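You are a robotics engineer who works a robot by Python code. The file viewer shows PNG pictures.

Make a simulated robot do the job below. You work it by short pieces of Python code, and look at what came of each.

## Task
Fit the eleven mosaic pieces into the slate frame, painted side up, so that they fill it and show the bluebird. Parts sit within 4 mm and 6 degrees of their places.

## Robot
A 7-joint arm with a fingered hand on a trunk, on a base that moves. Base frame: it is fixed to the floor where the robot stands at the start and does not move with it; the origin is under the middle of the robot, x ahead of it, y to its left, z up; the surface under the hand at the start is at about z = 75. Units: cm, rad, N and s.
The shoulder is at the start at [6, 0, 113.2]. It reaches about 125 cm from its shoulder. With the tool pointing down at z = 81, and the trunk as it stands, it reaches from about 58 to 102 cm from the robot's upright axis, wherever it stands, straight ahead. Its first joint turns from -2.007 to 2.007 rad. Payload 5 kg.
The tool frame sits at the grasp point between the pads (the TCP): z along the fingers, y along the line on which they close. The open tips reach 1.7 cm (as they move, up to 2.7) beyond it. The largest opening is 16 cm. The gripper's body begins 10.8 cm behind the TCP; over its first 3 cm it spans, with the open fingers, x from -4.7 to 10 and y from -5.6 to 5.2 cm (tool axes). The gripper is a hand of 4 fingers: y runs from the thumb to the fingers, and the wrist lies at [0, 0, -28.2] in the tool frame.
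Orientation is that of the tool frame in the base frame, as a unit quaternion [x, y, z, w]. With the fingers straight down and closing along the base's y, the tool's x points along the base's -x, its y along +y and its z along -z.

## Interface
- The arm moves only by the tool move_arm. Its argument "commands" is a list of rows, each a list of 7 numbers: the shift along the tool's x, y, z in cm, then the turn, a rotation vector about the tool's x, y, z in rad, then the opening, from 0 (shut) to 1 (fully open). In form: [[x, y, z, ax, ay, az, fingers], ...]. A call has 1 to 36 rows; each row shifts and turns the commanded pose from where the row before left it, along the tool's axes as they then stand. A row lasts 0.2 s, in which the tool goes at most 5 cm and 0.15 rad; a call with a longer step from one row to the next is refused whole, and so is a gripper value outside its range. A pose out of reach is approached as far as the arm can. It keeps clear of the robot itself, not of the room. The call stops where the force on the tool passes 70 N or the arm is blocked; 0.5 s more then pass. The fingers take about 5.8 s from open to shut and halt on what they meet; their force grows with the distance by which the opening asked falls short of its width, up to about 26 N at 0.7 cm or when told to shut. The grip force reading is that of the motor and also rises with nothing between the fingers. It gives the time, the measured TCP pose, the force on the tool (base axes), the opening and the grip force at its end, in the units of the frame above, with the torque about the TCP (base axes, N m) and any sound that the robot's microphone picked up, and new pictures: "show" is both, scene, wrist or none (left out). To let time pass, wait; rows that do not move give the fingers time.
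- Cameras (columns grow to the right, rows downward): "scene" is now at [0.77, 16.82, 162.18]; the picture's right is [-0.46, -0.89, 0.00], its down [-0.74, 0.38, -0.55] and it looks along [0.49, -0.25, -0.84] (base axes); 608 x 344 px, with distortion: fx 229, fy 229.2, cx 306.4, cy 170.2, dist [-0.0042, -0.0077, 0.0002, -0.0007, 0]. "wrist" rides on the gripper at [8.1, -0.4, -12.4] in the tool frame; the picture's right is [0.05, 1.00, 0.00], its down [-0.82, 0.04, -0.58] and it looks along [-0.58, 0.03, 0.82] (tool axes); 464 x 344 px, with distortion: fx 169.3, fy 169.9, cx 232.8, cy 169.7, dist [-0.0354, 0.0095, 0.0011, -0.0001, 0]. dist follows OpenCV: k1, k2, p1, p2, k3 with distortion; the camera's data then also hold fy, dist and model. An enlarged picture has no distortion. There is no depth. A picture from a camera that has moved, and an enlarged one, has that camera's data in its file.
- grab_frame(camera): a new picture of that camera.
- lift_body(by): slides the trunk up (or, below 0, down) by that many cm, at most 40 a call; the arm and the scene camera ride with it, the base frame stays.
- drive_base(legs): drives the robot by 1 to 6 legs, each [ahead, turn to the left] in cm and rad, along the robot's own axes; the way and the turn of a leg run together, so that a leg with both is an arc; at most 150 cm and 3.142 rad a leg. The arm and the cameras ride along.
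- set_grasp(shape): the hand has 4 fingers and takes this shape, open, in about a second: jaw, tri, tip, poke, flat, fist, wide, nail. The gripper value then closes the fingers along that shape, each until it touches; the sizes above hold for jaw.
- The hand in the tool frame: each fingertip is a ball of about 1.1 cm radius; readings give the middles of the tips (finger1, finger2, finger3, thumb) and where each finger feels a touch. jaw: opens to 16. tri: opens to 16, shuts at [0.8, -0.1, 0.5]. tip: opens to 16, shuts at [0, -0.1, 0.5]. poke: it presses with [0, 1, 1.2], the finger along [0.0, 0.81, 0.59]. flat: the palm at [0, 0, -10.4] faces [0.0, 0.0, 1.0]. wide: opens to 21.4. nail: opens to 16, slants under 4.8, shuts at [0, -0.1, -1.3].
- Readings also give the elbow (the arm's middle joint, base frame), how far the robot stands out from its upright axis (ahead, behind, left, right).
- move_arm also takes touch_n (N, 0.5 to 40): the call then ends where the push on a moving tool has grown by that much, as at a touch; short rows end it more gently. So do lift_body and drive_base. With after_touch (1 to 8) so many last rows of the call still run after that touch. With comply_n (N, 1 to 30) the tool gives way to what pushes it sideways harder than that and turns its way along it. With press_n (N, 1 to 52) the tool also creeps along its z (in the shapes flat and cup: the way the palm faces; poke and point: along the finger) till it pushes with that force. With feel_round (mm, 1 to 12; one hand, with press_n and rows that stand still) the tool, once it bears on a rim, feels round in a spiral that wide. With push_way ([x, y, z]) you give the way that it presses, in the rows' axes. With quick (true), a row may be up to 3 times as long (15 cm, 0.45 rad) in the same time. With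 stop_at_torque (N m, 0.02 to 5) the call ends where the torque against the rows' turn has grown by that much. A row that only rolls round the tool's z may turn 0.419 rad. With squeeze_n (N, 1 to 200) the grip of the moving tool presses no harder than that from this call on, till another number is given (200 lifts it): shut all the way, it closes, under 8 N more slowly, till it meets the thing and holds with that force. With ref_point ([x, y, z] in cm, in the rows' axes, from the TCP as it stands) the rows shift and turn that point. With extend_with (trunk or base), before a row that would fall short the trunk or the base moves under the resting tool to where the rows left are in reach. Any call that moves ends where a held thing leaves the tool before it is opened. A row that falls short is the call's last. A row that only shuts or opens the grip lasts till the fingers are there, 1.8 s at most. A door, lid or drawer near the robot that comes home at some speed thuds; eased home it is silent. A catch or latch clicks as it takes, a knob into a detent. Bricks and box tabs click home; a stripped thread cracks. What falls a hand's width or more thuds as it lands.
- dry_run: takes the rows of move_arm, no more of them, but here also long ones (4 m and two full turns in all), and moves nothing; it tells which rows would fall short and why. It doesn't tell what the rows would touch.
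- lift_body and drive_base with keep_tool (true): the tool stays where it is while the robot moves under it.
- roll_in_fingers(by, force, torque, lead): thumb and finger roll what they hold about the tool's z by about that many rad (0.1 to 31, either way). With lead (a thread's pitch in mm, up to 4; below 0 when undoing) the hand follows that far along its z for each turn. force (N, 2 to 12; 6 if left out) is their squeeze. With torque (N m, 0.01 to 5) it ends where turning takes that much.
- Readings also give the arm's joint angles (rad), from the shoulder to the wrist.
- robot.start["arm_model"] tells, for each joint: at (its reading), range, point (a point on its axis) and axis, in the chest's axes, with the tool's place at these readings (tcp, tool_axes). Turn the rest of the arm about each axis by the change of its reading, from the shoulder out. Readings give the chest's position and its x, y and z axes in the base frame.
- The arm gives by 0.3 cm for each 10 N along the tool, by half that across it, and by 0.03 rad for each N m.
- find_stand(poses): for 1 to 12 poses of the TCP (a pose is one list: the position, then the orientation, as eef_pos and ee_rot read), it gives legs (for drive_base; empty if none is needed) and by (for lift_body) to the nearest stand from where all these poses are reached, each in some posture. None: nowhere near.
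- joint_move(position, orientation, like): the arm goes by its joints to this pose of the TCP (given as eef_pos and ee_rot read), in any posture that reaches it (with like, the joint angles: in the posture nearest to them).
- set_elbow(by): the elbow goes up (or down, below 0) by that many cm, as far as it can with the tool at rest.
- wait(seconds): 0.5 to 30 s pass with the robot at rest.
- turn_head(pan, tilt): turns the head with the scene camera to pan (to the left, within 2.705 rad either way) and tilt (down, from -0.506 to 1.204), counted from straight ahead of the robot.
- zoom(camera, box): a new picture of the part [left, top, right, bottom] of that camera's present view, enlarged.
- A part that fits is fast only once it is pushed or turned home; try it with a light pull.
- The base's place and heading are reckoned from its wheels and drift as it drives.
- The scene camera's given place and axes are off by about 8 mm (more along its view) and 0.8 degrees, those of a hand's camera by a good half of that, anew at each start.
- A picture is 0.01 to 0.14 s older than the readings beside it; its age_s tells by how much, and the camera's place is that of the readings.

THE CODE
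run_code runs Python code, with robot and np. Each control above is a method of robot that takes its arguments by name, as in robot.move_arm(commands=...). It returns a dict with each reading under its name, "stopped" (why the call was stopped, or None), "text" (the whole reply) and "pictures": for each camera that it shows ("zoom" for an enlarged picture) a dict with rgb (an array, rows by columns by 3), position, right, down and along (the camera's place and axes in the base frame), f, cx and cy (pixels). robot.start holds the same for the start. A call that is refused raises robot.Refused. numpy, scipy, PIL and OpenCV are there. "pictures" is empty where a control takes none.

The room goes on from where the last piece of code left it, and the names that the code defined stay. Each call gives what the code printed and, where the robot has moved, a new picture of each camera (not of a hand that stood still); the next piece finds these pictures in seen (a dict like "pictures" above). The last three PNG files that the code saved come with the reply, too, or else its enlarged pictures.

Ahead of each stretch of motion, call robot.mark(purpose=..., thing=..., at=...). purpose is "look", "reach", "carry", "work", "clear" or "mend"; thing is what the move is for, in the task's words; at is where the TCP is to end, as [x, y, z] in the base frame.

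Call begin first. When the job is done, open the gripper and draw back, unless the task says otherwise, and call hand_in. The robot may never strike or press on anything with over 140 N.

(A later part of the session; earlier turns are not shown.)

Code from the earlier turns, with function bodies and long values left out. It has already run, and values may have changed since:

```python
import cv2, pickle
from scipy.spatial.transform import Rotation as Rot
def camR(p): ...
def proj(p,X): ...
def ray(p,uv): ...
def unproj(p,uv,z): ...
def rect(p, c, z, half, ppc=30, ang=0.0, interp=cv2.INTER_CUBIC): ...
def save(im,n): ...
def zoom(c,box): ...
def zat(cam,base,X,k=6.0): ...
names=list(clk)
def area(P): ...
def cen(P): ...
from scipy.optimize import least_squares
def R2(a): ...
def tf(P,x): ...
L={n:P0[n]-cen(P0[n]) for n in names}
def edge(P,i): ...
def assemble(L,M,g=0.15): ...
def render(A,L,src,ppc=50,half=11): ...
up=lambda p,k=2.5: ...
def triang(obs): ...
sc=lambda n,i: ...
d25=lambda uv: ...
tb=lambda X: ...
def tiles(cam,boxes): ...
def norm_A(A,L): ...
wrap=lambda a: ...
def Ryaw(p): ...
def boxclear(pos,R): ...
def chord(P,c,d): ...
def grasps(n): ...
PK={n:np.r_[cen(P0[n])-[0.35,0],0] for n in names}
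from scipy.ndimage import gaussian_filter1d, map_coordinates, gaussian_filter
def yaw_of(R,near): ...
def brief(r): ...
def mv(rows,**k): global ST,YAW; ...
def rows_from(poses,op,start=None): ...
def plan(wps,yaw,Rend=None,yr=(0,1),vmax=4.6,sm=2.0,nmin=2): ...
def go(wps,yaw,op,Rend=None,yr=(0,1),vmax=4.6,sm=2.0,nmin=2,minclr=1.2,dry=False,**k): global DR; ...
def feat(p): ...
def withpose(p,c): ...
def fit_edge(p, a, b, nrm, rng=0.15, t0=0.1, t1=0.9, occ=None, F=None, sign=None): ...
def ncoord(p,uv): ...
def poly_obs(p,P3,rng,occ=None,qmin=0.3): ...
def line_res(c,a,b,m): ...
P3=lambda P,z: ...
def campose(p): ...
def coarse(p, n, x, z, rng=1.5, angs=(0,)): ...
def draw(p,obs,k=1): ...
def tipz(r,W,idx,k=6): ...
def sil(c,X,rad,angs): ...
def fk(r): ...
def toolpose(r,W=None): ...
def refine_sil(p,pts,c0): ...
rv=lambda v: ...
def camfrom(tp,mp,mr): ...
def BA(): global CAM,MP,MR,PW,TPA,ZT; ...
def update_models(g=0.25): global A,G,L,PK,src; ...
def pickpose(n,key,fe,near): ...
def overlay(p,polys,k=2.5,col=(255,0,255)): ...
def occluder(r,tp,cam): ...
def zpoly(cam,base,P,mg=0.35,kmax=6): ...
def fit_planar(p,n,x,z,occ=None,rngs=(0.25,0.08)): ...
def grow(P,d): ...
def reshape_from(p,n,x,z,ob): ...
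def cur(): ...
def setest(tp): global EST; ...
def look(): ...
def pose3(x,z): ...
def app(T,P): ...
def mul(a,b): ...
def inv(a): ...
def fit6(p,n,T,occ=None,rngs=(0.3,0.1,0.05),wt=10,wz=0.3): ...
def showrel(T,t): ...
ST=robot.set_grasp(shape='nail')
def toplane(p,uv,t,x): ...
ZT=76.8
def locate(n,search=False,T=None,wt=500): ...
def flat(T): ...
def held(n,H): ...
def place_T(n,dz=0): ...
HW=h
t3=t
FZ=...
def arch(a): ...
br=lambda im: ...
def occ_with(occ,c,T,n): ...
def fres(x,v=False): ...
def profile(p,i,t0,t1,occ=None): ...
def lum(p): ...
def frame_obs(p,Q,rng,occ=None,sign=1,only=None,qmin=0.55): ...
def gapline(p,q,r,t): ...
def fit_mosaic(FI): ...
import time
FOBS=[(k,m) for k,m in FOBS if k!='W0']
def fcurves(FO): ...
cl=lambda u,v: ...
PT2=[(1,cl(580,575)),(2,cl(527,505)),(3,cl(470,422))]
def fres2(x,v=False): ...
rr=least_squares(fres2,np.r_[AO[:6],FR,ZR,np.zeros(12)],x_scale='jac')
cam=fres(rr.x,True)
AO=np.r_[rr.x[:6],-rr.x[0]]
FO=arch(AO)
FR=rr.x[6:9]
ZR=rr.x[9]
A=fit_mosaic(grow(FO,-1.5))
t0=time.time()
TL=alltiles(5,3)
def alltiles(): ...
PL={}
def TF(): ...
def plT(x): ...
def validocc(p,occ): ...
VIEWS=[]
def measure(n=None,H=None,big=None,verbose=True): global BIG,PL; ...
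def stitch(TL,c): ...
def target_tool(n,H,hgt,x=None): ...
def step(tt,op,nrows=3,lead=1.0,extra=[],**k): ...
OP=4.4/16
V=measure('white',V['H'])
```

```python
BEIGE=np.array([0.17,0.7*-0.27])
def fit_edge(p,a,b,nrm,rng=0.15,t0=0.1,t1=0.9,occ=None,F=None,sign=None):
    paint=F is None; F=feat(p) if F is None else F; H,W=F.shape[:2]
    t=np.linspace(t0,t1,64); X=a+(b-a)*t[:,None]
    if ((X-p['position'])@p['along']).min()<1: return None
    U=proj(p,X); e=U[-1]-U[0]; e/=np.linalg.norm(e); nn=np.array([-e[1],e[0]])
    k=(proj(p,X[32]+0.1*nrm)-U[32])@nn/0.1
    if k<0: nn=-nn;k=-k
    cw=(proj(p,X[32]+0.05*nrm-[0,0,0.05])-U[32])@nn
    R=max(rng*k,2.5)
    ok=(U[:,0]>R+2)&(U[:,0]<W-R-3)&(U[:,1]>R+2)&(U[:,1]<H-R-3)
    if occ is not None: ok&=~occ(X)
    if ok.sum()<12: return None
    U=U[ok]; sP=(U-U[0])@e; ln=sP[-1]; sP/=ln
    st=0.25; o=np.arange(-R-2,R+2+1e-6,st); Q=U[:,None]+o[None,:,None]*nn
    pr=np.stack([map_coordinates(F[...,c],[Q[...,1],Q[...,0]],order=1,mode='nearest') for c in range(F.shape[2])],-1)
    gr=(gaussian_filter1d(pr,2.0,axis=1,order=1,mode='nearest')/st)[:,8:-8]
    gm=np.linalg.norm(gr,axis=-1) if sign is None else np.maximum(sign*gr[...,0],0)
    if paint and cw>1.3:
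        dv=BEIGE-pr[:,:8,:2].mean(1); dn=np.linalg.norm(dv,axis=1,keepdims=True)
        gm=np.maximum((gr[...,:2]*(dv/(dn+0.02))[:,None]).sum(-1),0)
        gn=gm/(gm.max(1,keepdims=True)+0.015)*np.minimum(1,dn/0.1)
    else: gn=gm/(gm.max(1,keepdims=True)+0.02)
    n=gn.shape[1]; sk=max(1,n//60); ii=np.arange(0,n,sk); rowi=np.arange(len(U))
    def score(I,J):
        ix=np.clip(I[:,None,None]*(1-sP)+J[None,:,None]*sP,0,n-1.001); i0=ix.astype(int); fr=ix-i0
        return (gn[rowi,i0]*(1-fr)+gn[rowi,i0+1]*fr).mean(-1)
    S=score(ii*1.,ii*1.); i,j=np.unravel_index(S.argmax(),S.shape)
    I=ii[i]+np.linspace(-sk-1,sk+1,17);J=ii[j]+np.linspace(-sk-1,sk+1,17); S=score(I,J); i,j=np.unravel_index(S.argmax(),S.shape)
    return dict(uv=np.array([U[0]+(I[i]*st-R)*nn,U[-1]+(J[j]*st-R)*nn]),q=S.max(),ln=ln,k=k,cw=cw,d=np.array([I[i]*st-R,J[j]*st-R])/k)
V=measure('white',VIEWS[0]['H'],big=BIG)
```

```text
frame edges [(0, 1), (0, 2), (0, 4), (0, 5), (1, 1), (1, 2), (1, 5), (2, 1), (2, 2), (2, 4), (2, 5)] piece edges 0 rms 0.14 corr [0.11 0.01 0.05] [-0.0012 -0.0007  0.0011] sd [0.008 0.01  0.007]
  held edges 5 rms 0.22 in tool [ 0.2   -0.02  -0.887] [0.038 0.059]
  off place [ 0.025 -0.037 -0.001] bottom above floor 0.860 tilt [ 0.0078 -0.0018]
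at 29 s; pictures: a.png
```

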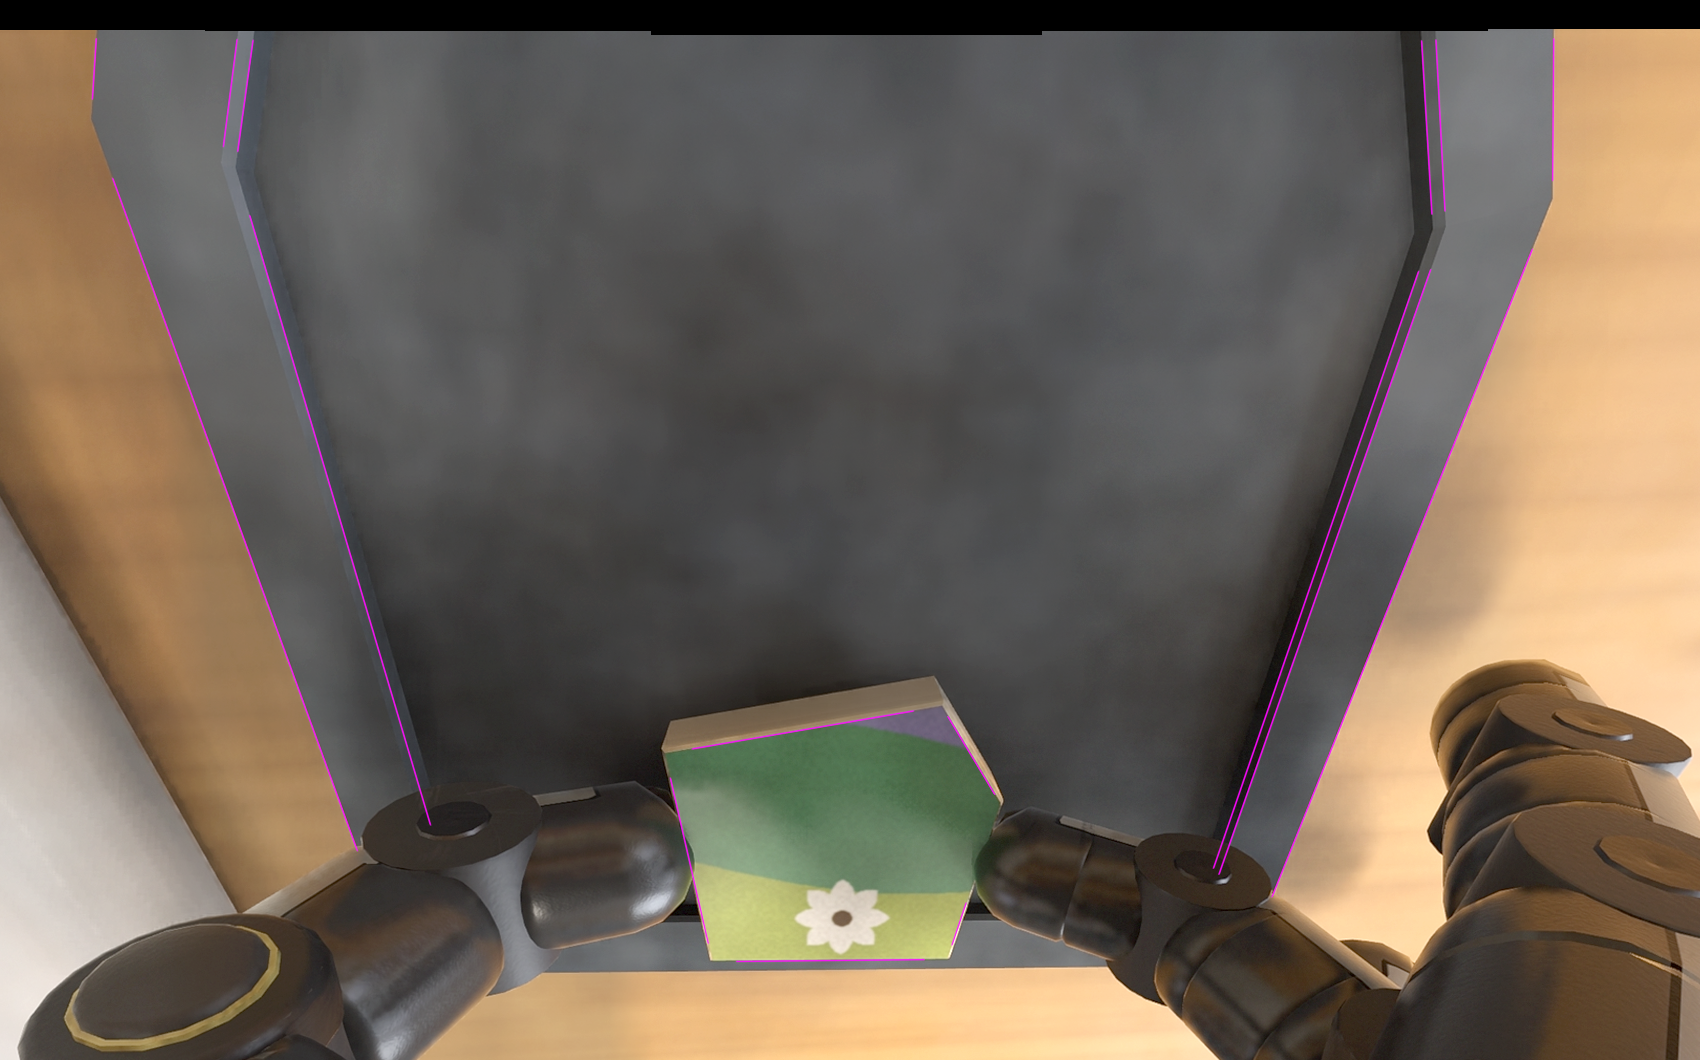

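```python
def keep_tilt(tt,H,frac=0.0):
    # keep the tool's present tilt (but frac of the correction), same piece position
    p0,R0=cur(); dr=Rot.from_matrix(tt[1]@R0.T).as_rotvec()*[frac,frac,1]; R=rv(dr)@R0; k=H[0]+H[1]@[0,0,-0.9]
    return (tt[0]+tt[1]@k-R@k,R)
r=step(keep_tilt(target_tool('white',V['H'],0.03),V['H']),OP,3,1.5)
V=measure('white',V['H'])
```

```text
step [ 0.    0.04 -0.83] [-0.     -0.      0.0015]
t 30.1 pos [34.77, -35.65, 76.47] yaw -3.6388 zaxis [ 0.0003 -0.064 ] F [0.2, -0.1, 0.2] w 5.06 ff 3.0 stop None
   tips [-0.02, 3.55, -0.85] [-0.04, -3.63, -1.18] q [0.717, 0.674, -0.168, 2.346, 0.644, 0.101, 0.579] chest [0.07, 0.0, 113.12] {'touch': [None, [0.07, 2.62, -0.72], None, [-0.08, -2.68, -0.79]], "joints allow a turn about the tool's z of": [3.142, -5.411]}
  frame edges [(0, 1), (0, 2), (0, 3), (0, 4), (0, 5), (1, 1), (1, 2), (1, 5), (2, 1), (2, 2), (2, 4), (2, 5)] piece edges 0 rms 0.18 corr [ 0.08 -0.01  0.04] [-0.0012 -0.0006  0.0011] sd [0.007 0.009 0.005]
  held edges 5 rms 0.25 in tool [ 0.199 -0.019 -0.891] [0.037 0.06 ]
  off place [-0.048 -0.004 -0.002] bottom above floor 0.074 tilt [ 0.0069 -0.0028]
at 30 s; pictures: scene, wrist, a.png
```

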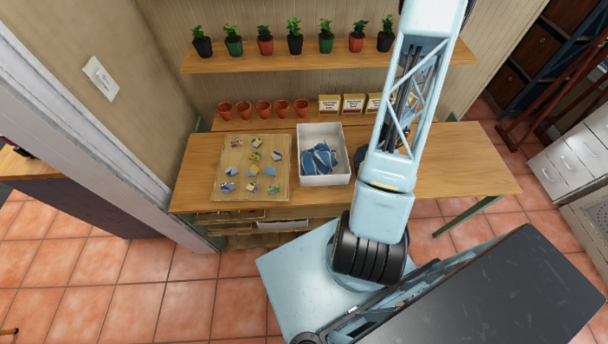

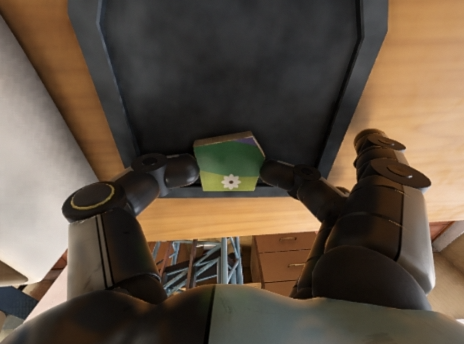

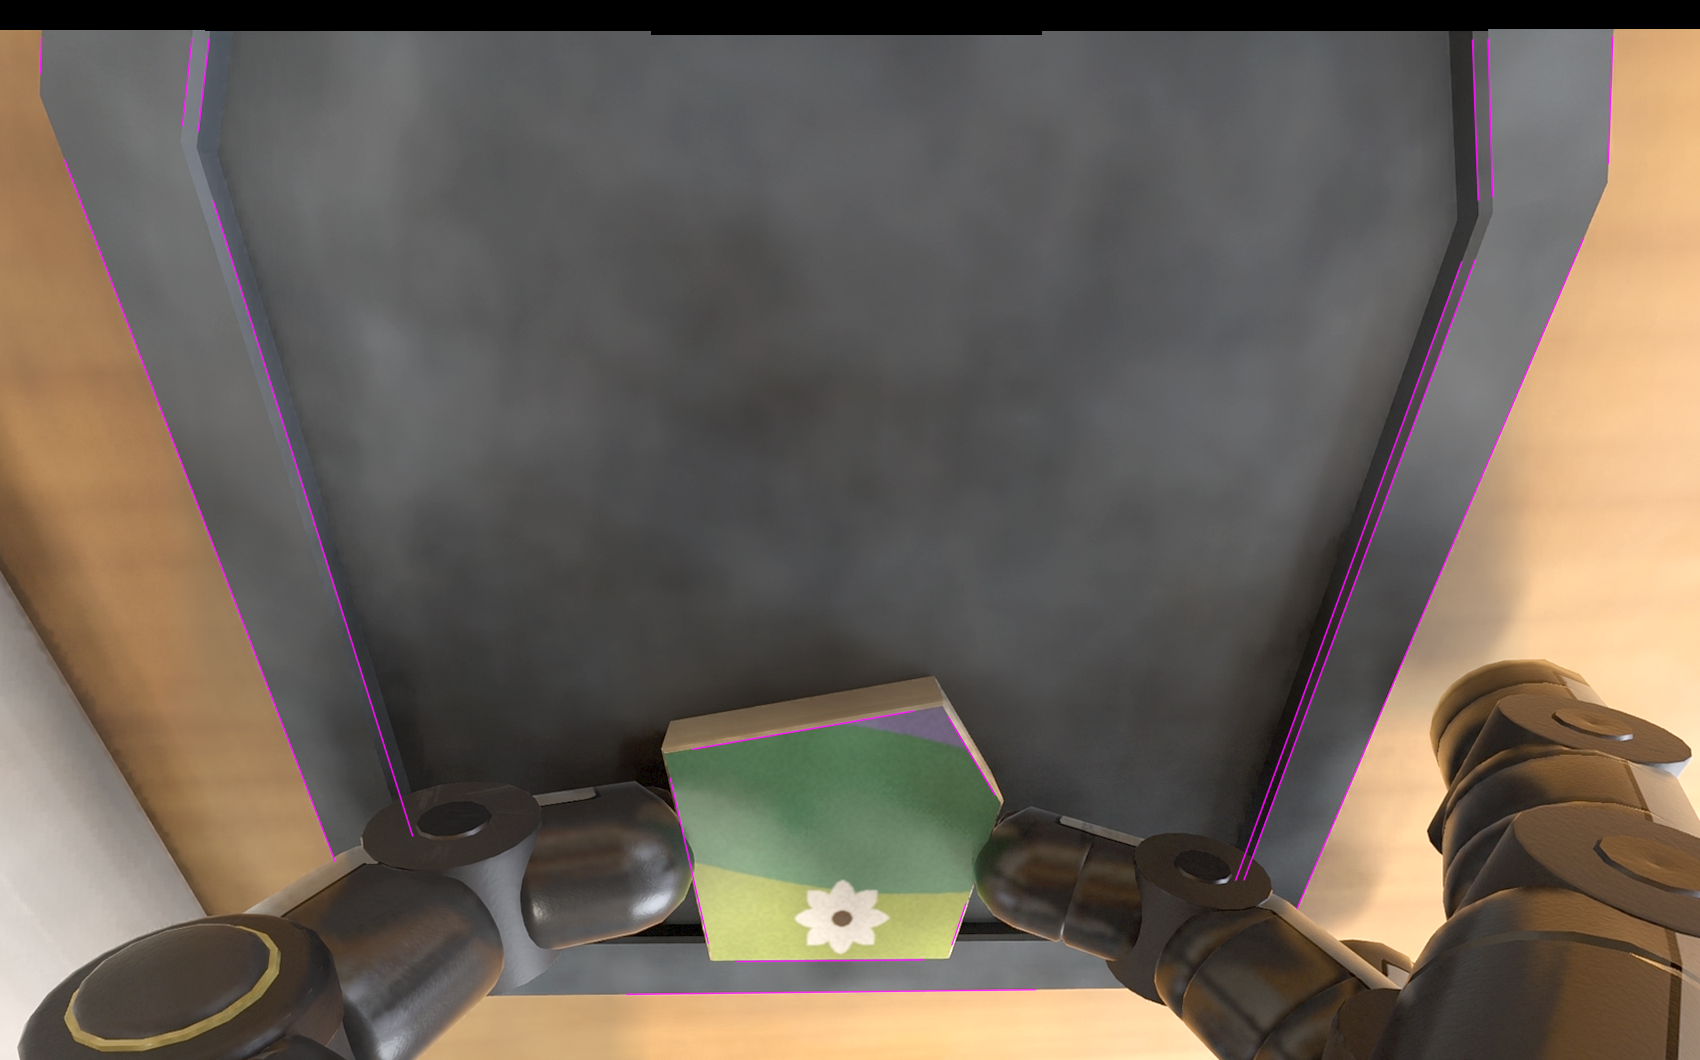

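```python
def wrows(ds,ops):
    p,R=cur(); return [[*(R.T@np.array(d,float)),0,0,0,o/16] for d,o in zip(ds,ops)]
def settle(n,x0):
    # locate a released piece in the frame
    global PL
    PL.pop(n,None); H=mul(inv(cur()),plT(x0)); V=measure(n,H)
    Tm=V['Tm']; ok=abs(Tm[0][2]-0.7)<0.12 and np.abs(Tm[1][:2,2]).max()<0.035
    if ok:
        xw,ob,e=fit_planar(V['p'],n,flat(mul(TF(),Tm)),ZR+0.7,validocc(V['p'],occluder(ST,V['tt'],campose(V['p']))),(0.1,0.05))
        x=flat(mul(inv(TF()),pose3(xw,0))); x[2]=A[n][2]+wrap(x[2]-A[n][2]); PL[n]=x; print('  SEATED',n,'off',(x-A[n]).round(3),'res',e.round(1))
        V['po']+=[(n,m) for m in ob]; V['PL'][n]=x
    else: print('  NOT SEATED')
    return V
robot.mark(purpose='clear',thing='mosaic piece with the white flower',at=[*map(float,cur()[0]+[0,0,3])])
x0=flat(V['Tm'])
r=mv(wrows([[0,0,0.05],[0,0,0.2],[0,0,0.25],[0,0,0.8],[0,0,1.2],[0,0,0.8]],[5.8]*6))
V=settle('white',x0); print(ST['fingertips'])
```

```text
t 32.7 pos [34.76, -35.81, 79.94] yaw -3.6388 zaxis [ 0.0003 -0.064 ] F [-0.3, -0.4, -0.7] w 5.79 ff 0.1 stop None
   tips [-0.07, 3.93, -0.4] [0.08, -4.23, -0.62] q [0.635, 0.604, -0.262, 2.358, 0.62, 0.18, 0.607] chest [0.08, 0.0, 113.11] {"joints allow a turn about the tool's z of": [2.967, -5.411]}
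  shifted in hand [-0.2225464  -0.27013534  0.        ]
  frame edges [(0, 1), (0, 2), (0, 3), (0, 4), (0, 5), (1, 1), (1, 2), (1, 4), (1, 5), (2, 1), (2, 2), (2, 4), (2, 5)] piece edges 0 rms 0.12 corr [0.09 0.01 0.02] [-0.0006 -0.0004  0.0005] sd [0.01  0.011 0.006]
  held edges 5 rms 0.35 in tool [ 0.13  -0.033  2.487] [0.04  0.065]
  off place [-0.022 -0.244 -0.004] bottom above floor 0.092 tilt [ 0.008  -0.0087]
  SEATED white off [-0.056 -0.251 -0.004] res [-1.  -2.3 -1.1 -1.  -0.7 -0.2 -0.3 -1.  -0.2 -0.5]
[[2.97, 12.44, -1.47], [-0.07, 3.93, -0.4], [-3.0, 12.45, -1.48], [0.08, -4.23, -0.62]]
at 33 s; pictures: scene, wrist, a.png
```

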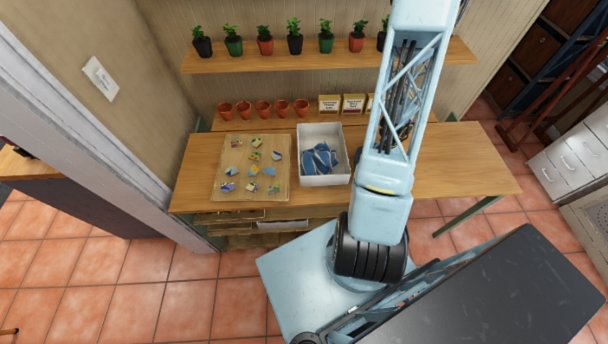

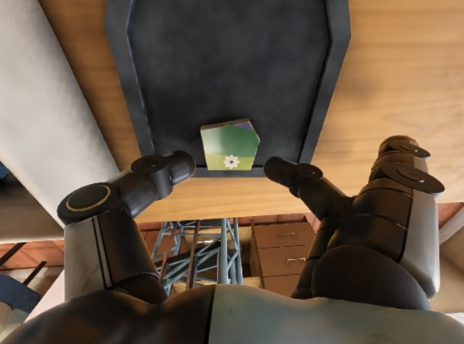

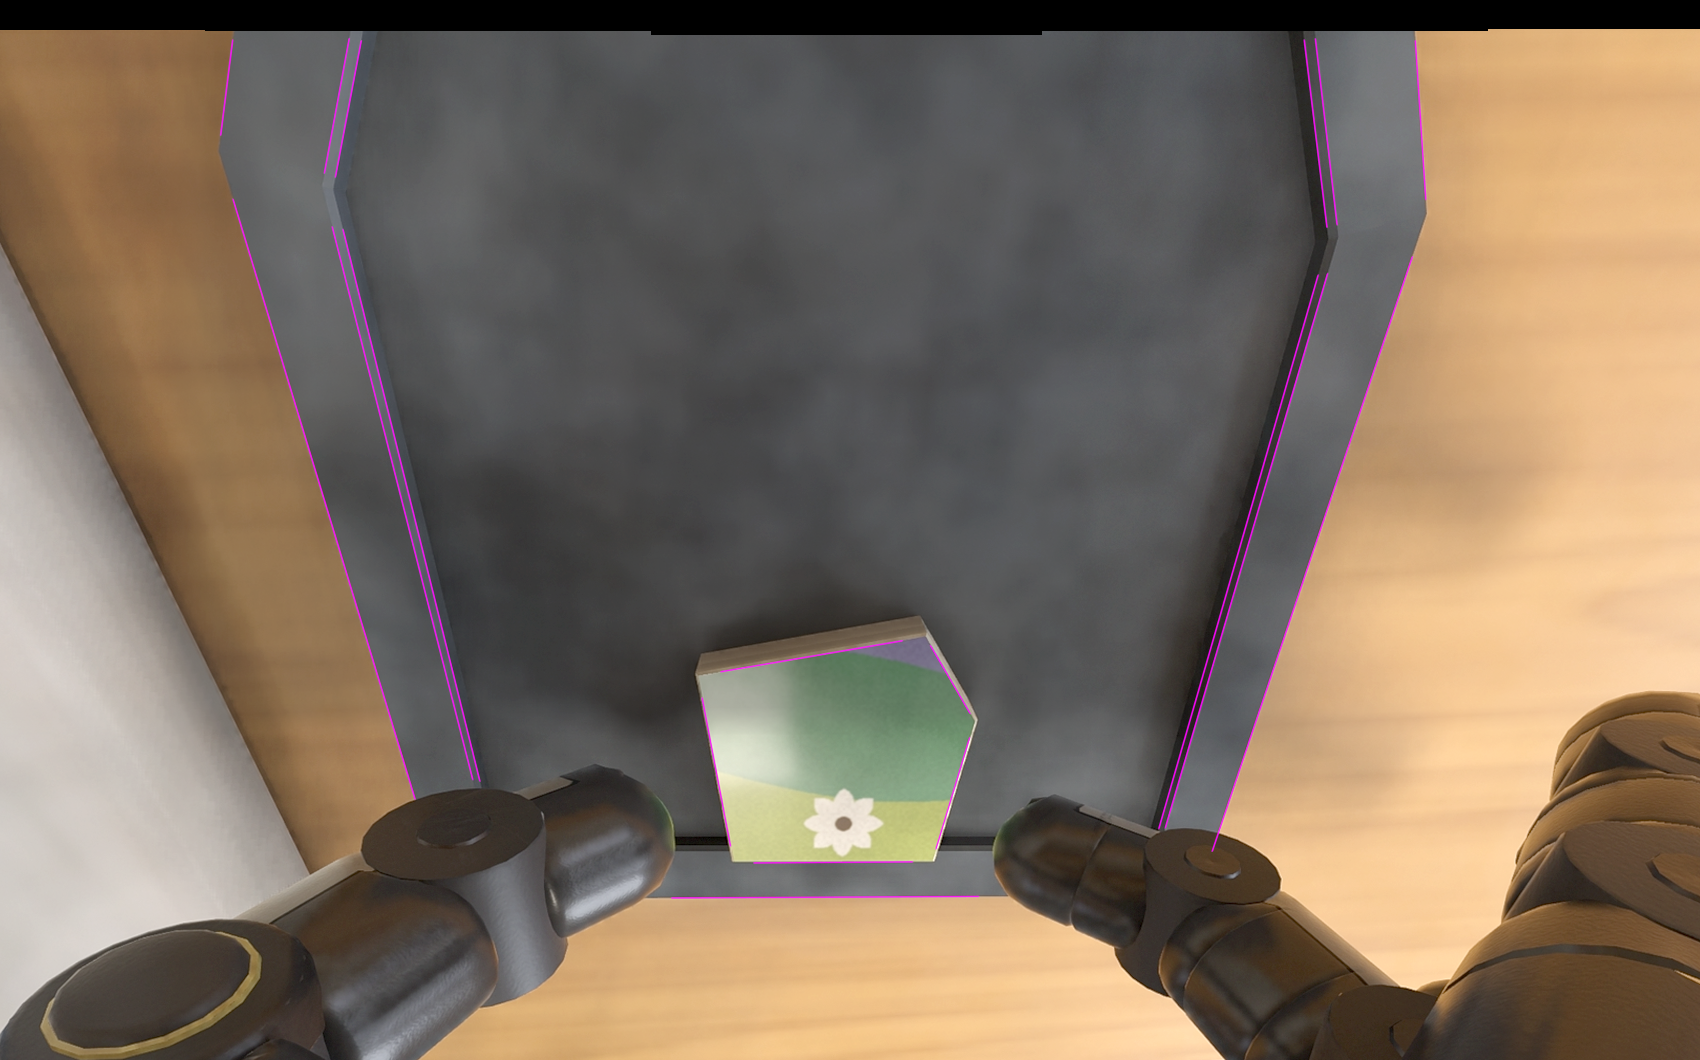

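```python
robot.mark(purpose='mend',thing='mosaic piece with the white flower',at=[*map(float,cur()[0]+[0.2,0.4,-2.55])])
mw=lambda x,y,z=0:np.r_[R2(FR[2])@[x,y],z]
r=mv(wrows([mw(0,0,-1.2),mw(0,0.05,-0.9),mw(0,0.05,-0.45),mw(0,0.12),mw(0,0.12)],[5.8]*5))
V=settle('white',PL['white']); print(ST['fingertips'])
```

```text
t 33.8 pos [34.85, -35.49, 77.3] yaw -3.6388 zaxis [-0.0017 -0.0635] F [-0.1, -0.1, -0.1] w 5.79 ff 0.0 stop None
   tips [-0.05, 3.95, -0.38] [0.08, -4.23, -0.62] q [0.691, 0.656, -0.188, 2.353, 0.644, 0.119, 0.588] chest [0.08, 0.01, 113.12] {"joints allow a turn about the tool's z of": [2.967, -5.411]}
  frame edges [(0, 1), (0, 2), (0, 3), (0, 4), (0, 5), (1, 1), (1, 2), (1, 4), (1, 5), (2, 1), (2, 2), (2, 4), (2, 5)] piece edges 0 rms 0.16 corr [ 0.12 -0.05  0.06] [-0.0017 -0.001   0.001 ] sd [0.008 0.009 0.006]
  held edges 5 rms 0.19 in tool [ 0.211  0.455 -0.07 ] [0.036 0.062]
  off place [-0.03  -0.232 -0.004] bottom above floor 0.089 tilt [ 0.0046 -0.0048]
  SEATED white off [-0.068 -0.246 -0.002] res [-1.8 -1.7 -1.5 -1.5 -0.2 -0.5 -0.6 -0.6 -0.5 -0.2]
[[2.97, 12.44, -1.47], [-0.05, 3.95, -0.38], [-3.0, 12.45, -1.48], [0.08, -4.23, -0.62]]
at 34 s; pictures: scene, wrist, a.png
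```

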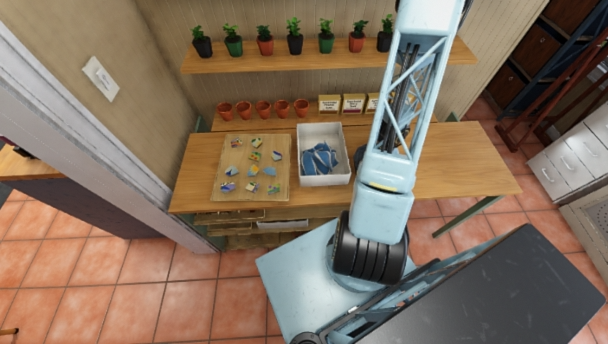

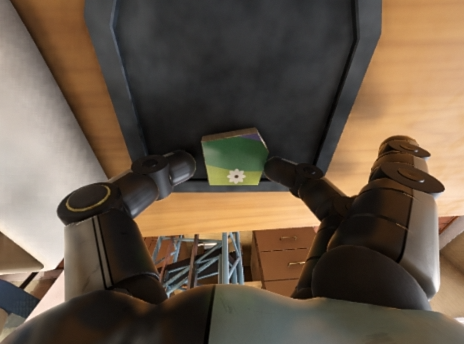

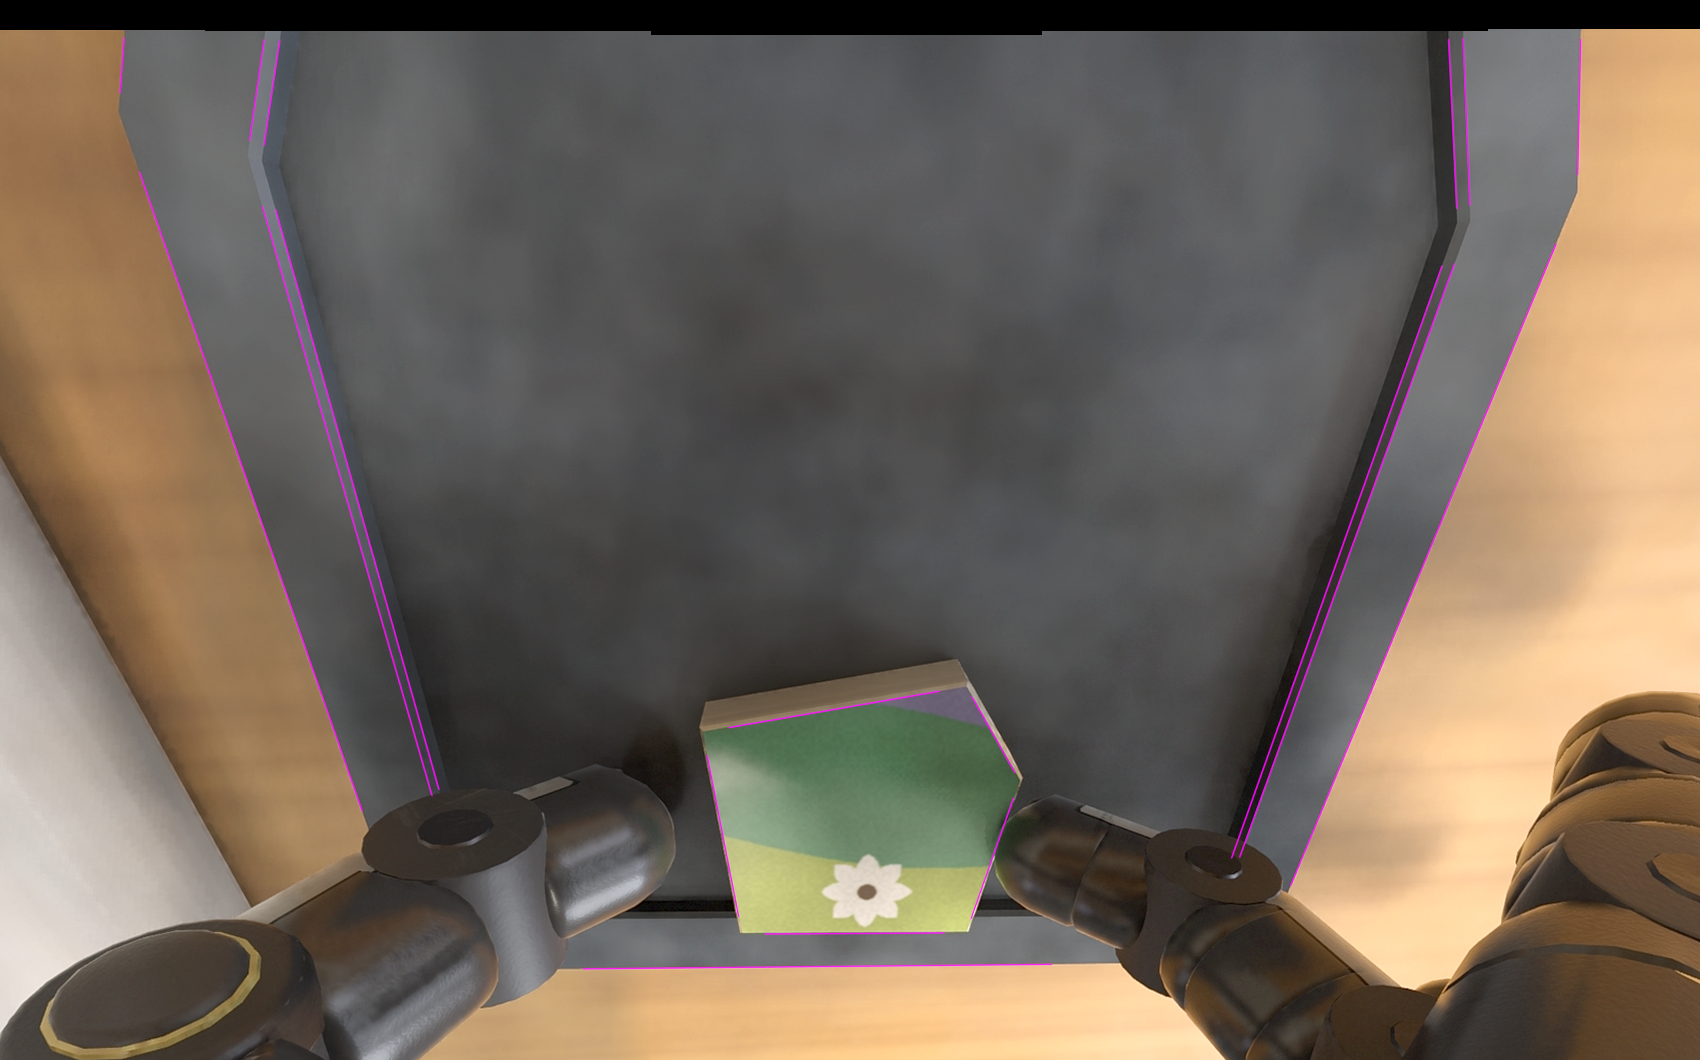

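```python
r=mv(wrows([mw(0,0.12),mw(0,0.12)],[5.8]*2))
V=settle('white',PL['white'])
```

```text
t 34.7 pos [34.9, -35.22, 77.28] yaw -3.6388 zaxis [-0.0017 -0.0635] F [-0.4, -0.5, 0.3] w 5.79 ff 0.0 stop None
   tips [-0.05, 3.95, -0.38] [0.08, -4.23, -0.62] q [0.686, 0.654, -0.187, 2.356, 0.648, 0.115, 0.592] chest [0.08, 0.0, 113.12] {'touch': [None, [0.09, 3.25, 0.12], None, None], "joints allow a turn about the tool's z of": [2.967, -5.411]}
  frame edges [(0, 1), (0, 2), (0, 3), (0, 4), (0, 5), (1, 1), (1, 2), (1, 4), (1, 5), (2, 1), (2, 2), (2, 4), (2, 5)] piece edges 0 rms 0.14 corr [ 0.13 -0.03  0.05] [-0.002  -0.0008  0.0015] sd [0.007 0.009 0.006]
  held edges 5 rms 0.22 in tool [ 0.286  0.54  -0.031] [0.034 0.063]
  off place [-0.003 -0.017 -0.005] bottom above floor 0.095 tilt [ 0.0023 -0.005 ]
  SEATED white off [-0.043 -0.03  -0.004] res [-1.5 -1.9 -1.5 -1.6 -0.4 -0.4 -0.3 -0.9 -0.8 -0.2]
at 35 s; pictures: scene, wrist, a.png
```

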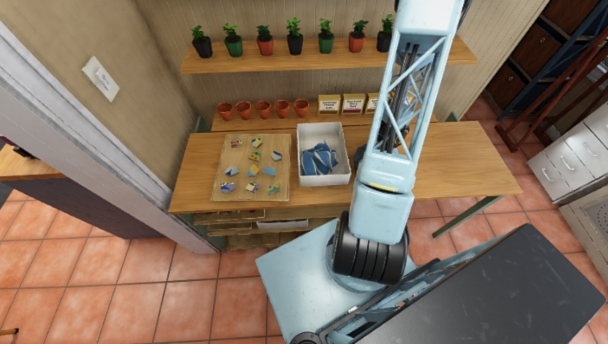

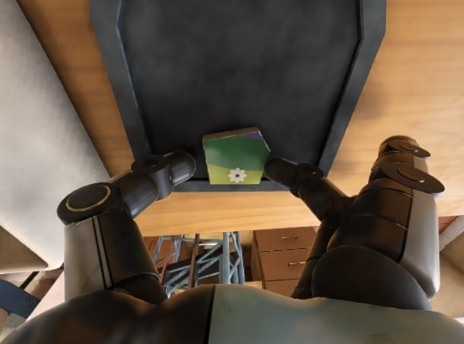

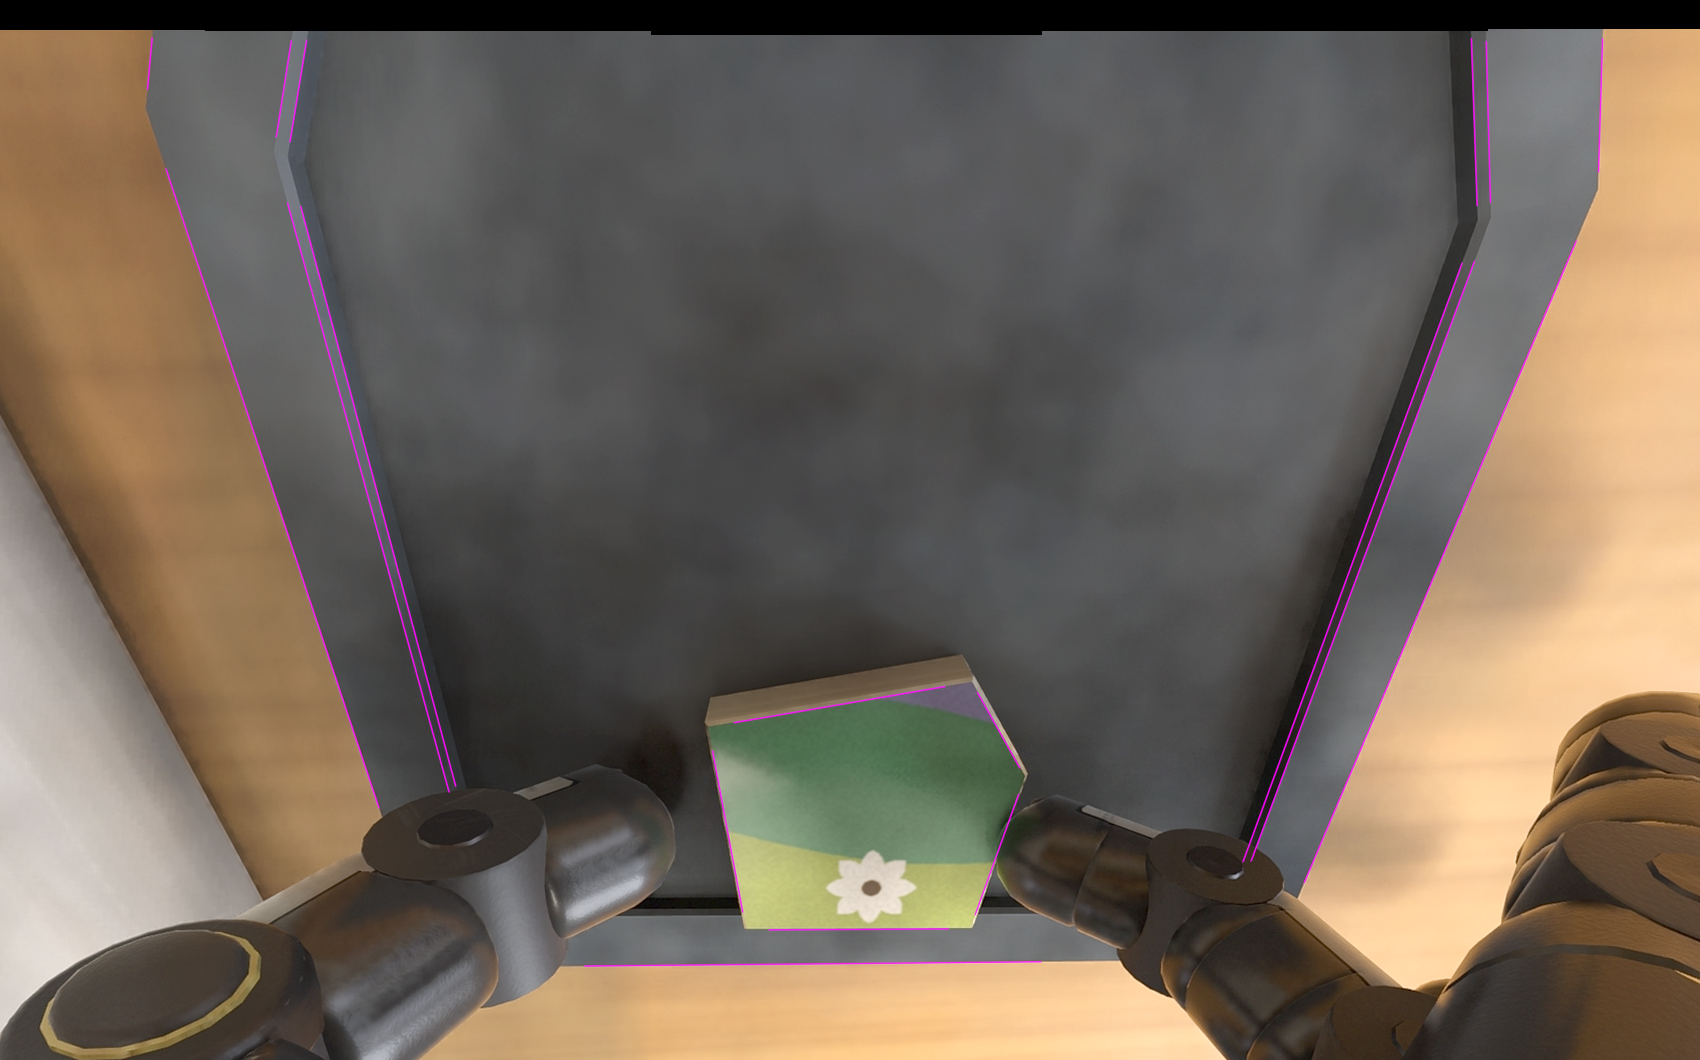

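```python
def pdist(P,q): return -cv2.pointPolygonTest(P.astype(np.float32),(float(q[0]),float(q[1])),True)
IDL=np.array([(x,y,0) for x in(3,-3) for y in np.linspace(10.6,12.4,5)])
G={n:grasps(n) for n in names}
for n in names:
    if n=='white': continue
    for key,g in G[n].items():
        if g['mg']<0.4: continue
        print(n,key,'w %.2f ang %.0f mg %.2f'%(g['w'],g['ang'],g['mg']))
        for fe in g['e']:
            pp,ps,w=pickpose(n,key,fe,-1.1); X=(IDL@Ryaw(ps).T)[:,:2]+pp
            hit={k:round(min(pdist(tf(L[k],PK[k]),q) for q in X),1) for k in names if k not in(n,'white')}
            Xm=tf(X-PK[n][:2],A[n]); hm={k:round(min(pdist(tf(L[k],A[k]),q) for q in Xm),1) for k in names}
            pl=wrap(ps+A[n][2]+FR[2]+2.1)-2.1; pq=tf(tf(g['c'],A[n]),FR)
            print('   f on e%d pick %.2f clr %.1f'%(fe,ps,boxclear(np.r_[pp,76.5],Ryaw(ps))),{k:v for k,v in hit.items() if v<1.2},'| place %.2f clr %.1f'%(pl,boxclear(np.r_[pq,77],Ryaw(pl))),{k:v for k,v in hm.items() if v<1.2},'frame %.1f'%min(pdist(FO,q) for q in Xm))
```

```text
breast (0, 3) w 4.26 ang 15 mg 1.73
   f on e3 pick 1.55 clr 21.5 {'red': -0.2} | place -2.11 clr 9.8 {'sun': 0.6, 'sky': 0.9} frame -1.0
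   f on e0 pick -1.59 clr 26.8 {} | place 1.03 clr 7.9 {} frame 1.7
breast (1, 4) w 5.02 ang 10 mg 1.24
   f on e4 pick 0.02 clr 23.7 {} | place -3.64 clr 5.9 {} frame 0.4
   f on e1 pick -3.12 clr 16.7 {'leafsun': -0.2} | place -0.50 clr -0.6 {} frame 2.0
leafsun (0, 2) w 4.52 ang 20 mg 1.73
   f on e0 pick -1.41 clr 15.5 {} | place -5.03 clr 15.7 {'purple': 0.6} frame -1.0
   f on e2 pick 1.73 clr 9.5 {'wing': -1.9} | place -1.89 clr 13.8 {} frame 1.5
leafsun (1, 4) w 4.82 ang 5 mg 0.93
   f on e4 pick -0.09 clr 13.2 {'breast': -1.2} | place -3.70 clr 12.3 {} frame 6.3
   f on e1 pick -3.23 clr 6.3 {} | place -0.56 clr 5.6 {'head': -0.2, 'sky': 0.0, 'branch': -0.5} frame -3.8
red (1, 3) w 4.71 ang 4 mg 1.90
   f on e3 pick -0.75 clr 13.5 {'breast': -0.4} | place -0.41 clr -1.3 {} frame 6.4
   f on e1 pick -3.89 clr 6.6 {'wing': -1.5, 'sky': 0.7} | place -3.55 clr 1.1 {'tail': -1.8, 'purple': 0.1} frame -4.2
red (0, 2) w 4.20 ang 2 mg 2.08
   f on e2 pick 0.77 clr 16.9 {'head': 0.2, 'sun': 0.1} | place -5.18 clr 4.3 {} frame 6.9
   f on e0 pick -2.37 clr 11.8 {'leafsun': 0.1} | place -2.04 clr 4.5 {'wing': 0.4, 'head': 0.4, 'sky': -1.7} frame -5.4
wing (2, 5) w 5.25 ang 5 mg 0.72
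   f on e5 pick -0.75 clr 3.4 {'leafsun': -0.8, 'red': -1.4} | place -3.72 clr 7.2 {} frame 1.1
   f on e2 pick -3.89 clr -1.3 {} | place -0.58 clr 0.5 {} frame 1.4
wing (1, 4) w 4.13 ang 13 mg 1.42
   f on e4 pick 0.38 clr 5.3 {'sun': -1.3, 'sky': 0.8} | place -2.59 clr 10.1 {} frame 2.8
   f on e1 pick -2.76 clr -1.2 {} | place 0.55 clr 4.1 {'white': -0.2, 'red': -0.2, 'branch': 0.8} frame -2.0
head (2, 5) w 4.77 ang 17 mg 1.65
   f on e5 pick -1.29 clr 25.9 {} | place 0.71 clr 0.1 {'red': -0.4} frame -1.9
   f on e2 pick 1.85 clr 19.5 {'branch': -1.3} | place -2.43 clr 5.5 {} frame 1.1
head (1, 4) w 5.13 ang 9 mg 0.45
   f on e4 pick 0.02 clr 24.4 {} | place -4.27 clr 3.3 {'leafsun': 1.1, 'white': -0.8, 'tail': -1.4, 'purple': -0.6} frame -4.1
   f on e1 pick -3.12 clr 17.4 {'red': -1.6, 'sun': -0.5} | place -1.12 clr -1.3 {} frame 5.9
head (1, 3) w 4.96 ang 13 mg 0.70
   f on e3 pick 0.40 clr 25.4 {} | place -3.88 clr 2.3 {'leafsun': -1.3, 'tail': -2.1} frame -4.8
   f on e1 pick -2.74 clr 18.9 {'red': -1.3} | place -0.74 clr -1.3 {} frame 6.7
sun (1, 4) w 4.01 ang 7 mg 1.52
   f on e4 pick -0.84 clr 13.9 {'head': -1.2} | place -2.69 clr 12.2 {} frame 6.8
   f on e1 pick -3.98 clr 7.0 {'sky': 0.7, 'purple': -0.4} | place 0.46 clr 5.9 {'breast': 0.7, 'white': -1.1, 'red': 1.0, 'branch': -1.5} frame -5.8
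sky (2, 4) w 4.57 ang 20 mg 0.61
   f on e4 pick 0.03 clr 6.1 {'sun': 0.7, 'branch': -1.8} | place -2.39 clr 8.4 {} frame 5.5
   f on e2 pick -3.11 clr -0.9 {} | place 0.76 clr 3.2 {'breast': 0.5, 'white': 0.2, 'red': -0.8, 'branch': 0.3} frame -5.8
sky (1, 3) w 3.99 ang 2 mg 1.01
   f on e3 pick 0.91 clr 10.1 {'branch': 0.3, 'purple': -0.4} | place -1.51 clr 2.8 {} frame 7.0
   f on e1 pick -2.23 clr 5.9 {'wing': 0.7} | place -4.66 clr 8.4 {'breast': 0.9, 'leafsun': 0.6, 'white': -1.1, 'tail': -1.1, 'purple': 1.0} frame -6.0
tail (2, 5) w 5.93 ang 7 mg 1.07
   f on e5 pick -0.23 clr 23.8 {} | place -0.58 clr 4.8 {'red': 0.1, 'head': -1.1, 'branch': -0.1} frame -3.8
   f on e2 pick -3.37 clr 17.0 {'sun': -0.1, 'branch': -1.8} | place -3.72 clr 11.5 {} frame 5.7
tail (1, 3) w 4.21 ang 10 mg 1.88
   f on e3 pick 1.43 clr 25.2 {} | place -5.21 clr 13.9 {} frame 3.0
   f on e1 pick -1.71 clr 28.0 {'head': -0.1} | place -2.07 clr 15.0 {'sun': -0.6} frame -2.2
branch (1, 3) w 4.57 ang 4 mg 1.78
   f on e3 pick -0.93 clr 14.1 {'head': -1.5, 'tail': -0.0} | place -2.08 clr 4.8 {'sky': -0.1} frame -1.7
   f on e1 pick -4.07 clr 7.4 {'purple': -0.3} | place -5.22 clr 3.4 {} frame 2.2
branch (0, 2) w 4.18 ang 4 mg 2.05
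   f on e2 pick 0.75 clr 16.8 {} | place -0.41 clr -1.3 {} frame 6.7
   f on e0 pick -2.39 clr 11.6 {'red': 1.0, 'sun': 0.7, 'sky': -1.3} | place -3.55 clr 1.1 {'leafsun': -2.0, 'tail': -0.4, 'purple': 0.4} frame -4.5
purple (1, 3) w 5.17 ang 5 mg 1.38
   f on e3 pick -0.37 clr 4.1 {'branch': -0.3} | place -3.69 clr 11.6 {} frame 6.2
   f on e1 pick -3.51 clr -1.3 {} | place -0.55 clr 5.0 {'red': 0.1, 'branch': -1.5} frame -4.1
purple (0, 2) w 3.75 ang 5 mg 2.30
   f on e2 pick 1.34 clr 8.0 {} | place -1.98 clr 14.4 {'leafsun': 0.2, 'wing': -0.5, 'sun': -0.5, 'sky': 0.9} frame -6.3
   f on e0 pick -1.80 clr 8.2 {'sky': 0.1} | place -5.12 clr 14.8 {} frame 6.9
at 35 s; pictures: none, as the robot has not moved
```

```python
NM={'red':'mosaic piece with the red flowers','purple':'mosaic piece with the purple flowers','branch':'mosaic piece with the branch','head':"mosaic piece with the bird's head",'tail':"mosaic piece with the bird's tail",'leafsun':'mosaic piece with leaves and sun rays','sun':'mosaic piece with the sun','sky':'mosaic piece with plain sky','breast':"mosaic piece with the bird's breast",'wing':"mosaic piece with the bird's wing",'white':'mosaic piece with the white flower'}
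AL=0.045
def Rt(yaw,al=None): return Ryaw(yaw)@rv([-(AL if al is None else al),0,0])
print((Rt(0)@[0,10,0]).round(2))
def reach(n,key,fe,near,op,first=(0,0,0),hz=2.2,via=None):
    global JOB
    pp,ps,w=pickpose(n,key,fe,near); JOB=dict(n=n,key=key,fe=fe,yaw=ps,op=op,w=w+0.1); p0=cur()[0]; f=np.array(first,float)
    robot.mark(purpose='reach',thing=NM[n],at=[*map(float,pp),ZT-0.35])
    d=(pp-p0[:2]); d/=np.linalg.norm(d)
    wps=([p0+f+[0,0,1.5],p0+f+[0,0,6]] if p0[2]<79 else [])+[[*(p0[:2]+d),89.5]]+(via or [[*(pp-d),89.5]])+[[*pp,ZT+hz]]
    k=len(plan(wps,ps,Rt(ps),(0.05,0.94),4.6,2.5)); ops=[ST['gripper_width']/16]*3+[op/16]*(k-3)
    return go(wps,ps,ops,Rend=Rt(ps),yr=(0.05,0.94),sm=2.5)
r=reach('red',(0,2),0,-2.4,4.6,first=mw(0,-0.6))
T,h,t,p,ob=locate('red',True); print(ST['fingertips'])
```

```text
[0.   9.99 0.45]
rows 18 box clearance 2.4
every row is in reach
fingertips at the last pose, as now bent (base frame): [[79.0, 2.5, 80.8], [71.1, 6.4, 79.4], [74.8, -1.7, 80.8], [65.4, 12.4, 79.2]]
t 38.9 pos [68.22, 9.24, 78.62] yaw -2.3728 zaxis [ 0.0261 -0.0326] F [0.3, 0.0, -0.2] w 4.74 ff 0.1 stop None
   tips [0.04, 3.43, -1.23] [-0.01, -3.59, -1.41] q [-0.314, 0.777, -0.187, 1.909, 0.215, 0.452, 0.789] chest [0.07, 0.03, 113.12] {"joints allow a turn about the tool's z of": [2.967, -4.887]}
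  match 0.94 [-0.1  0.  -0. ]
  tool [68.24  9.31 78.65] piece [68.18  9.4  76.77] res [ 0.3 -0.3  0.2 -0.2 -0.2  0.2 -0.2  0.2]
  in tool: pos [ 0.023 -0.18   1.88 ] normal [-0.003  0.043] yaw 2.3749
[[3.02, 12.36, -1.36], [0.04, 3.43, -1.23], [-3.0, 12.45, -1.48], [-0.01, -3.59, -1.41]]
at 39 s; pictures: scene, wrist, a.png
```

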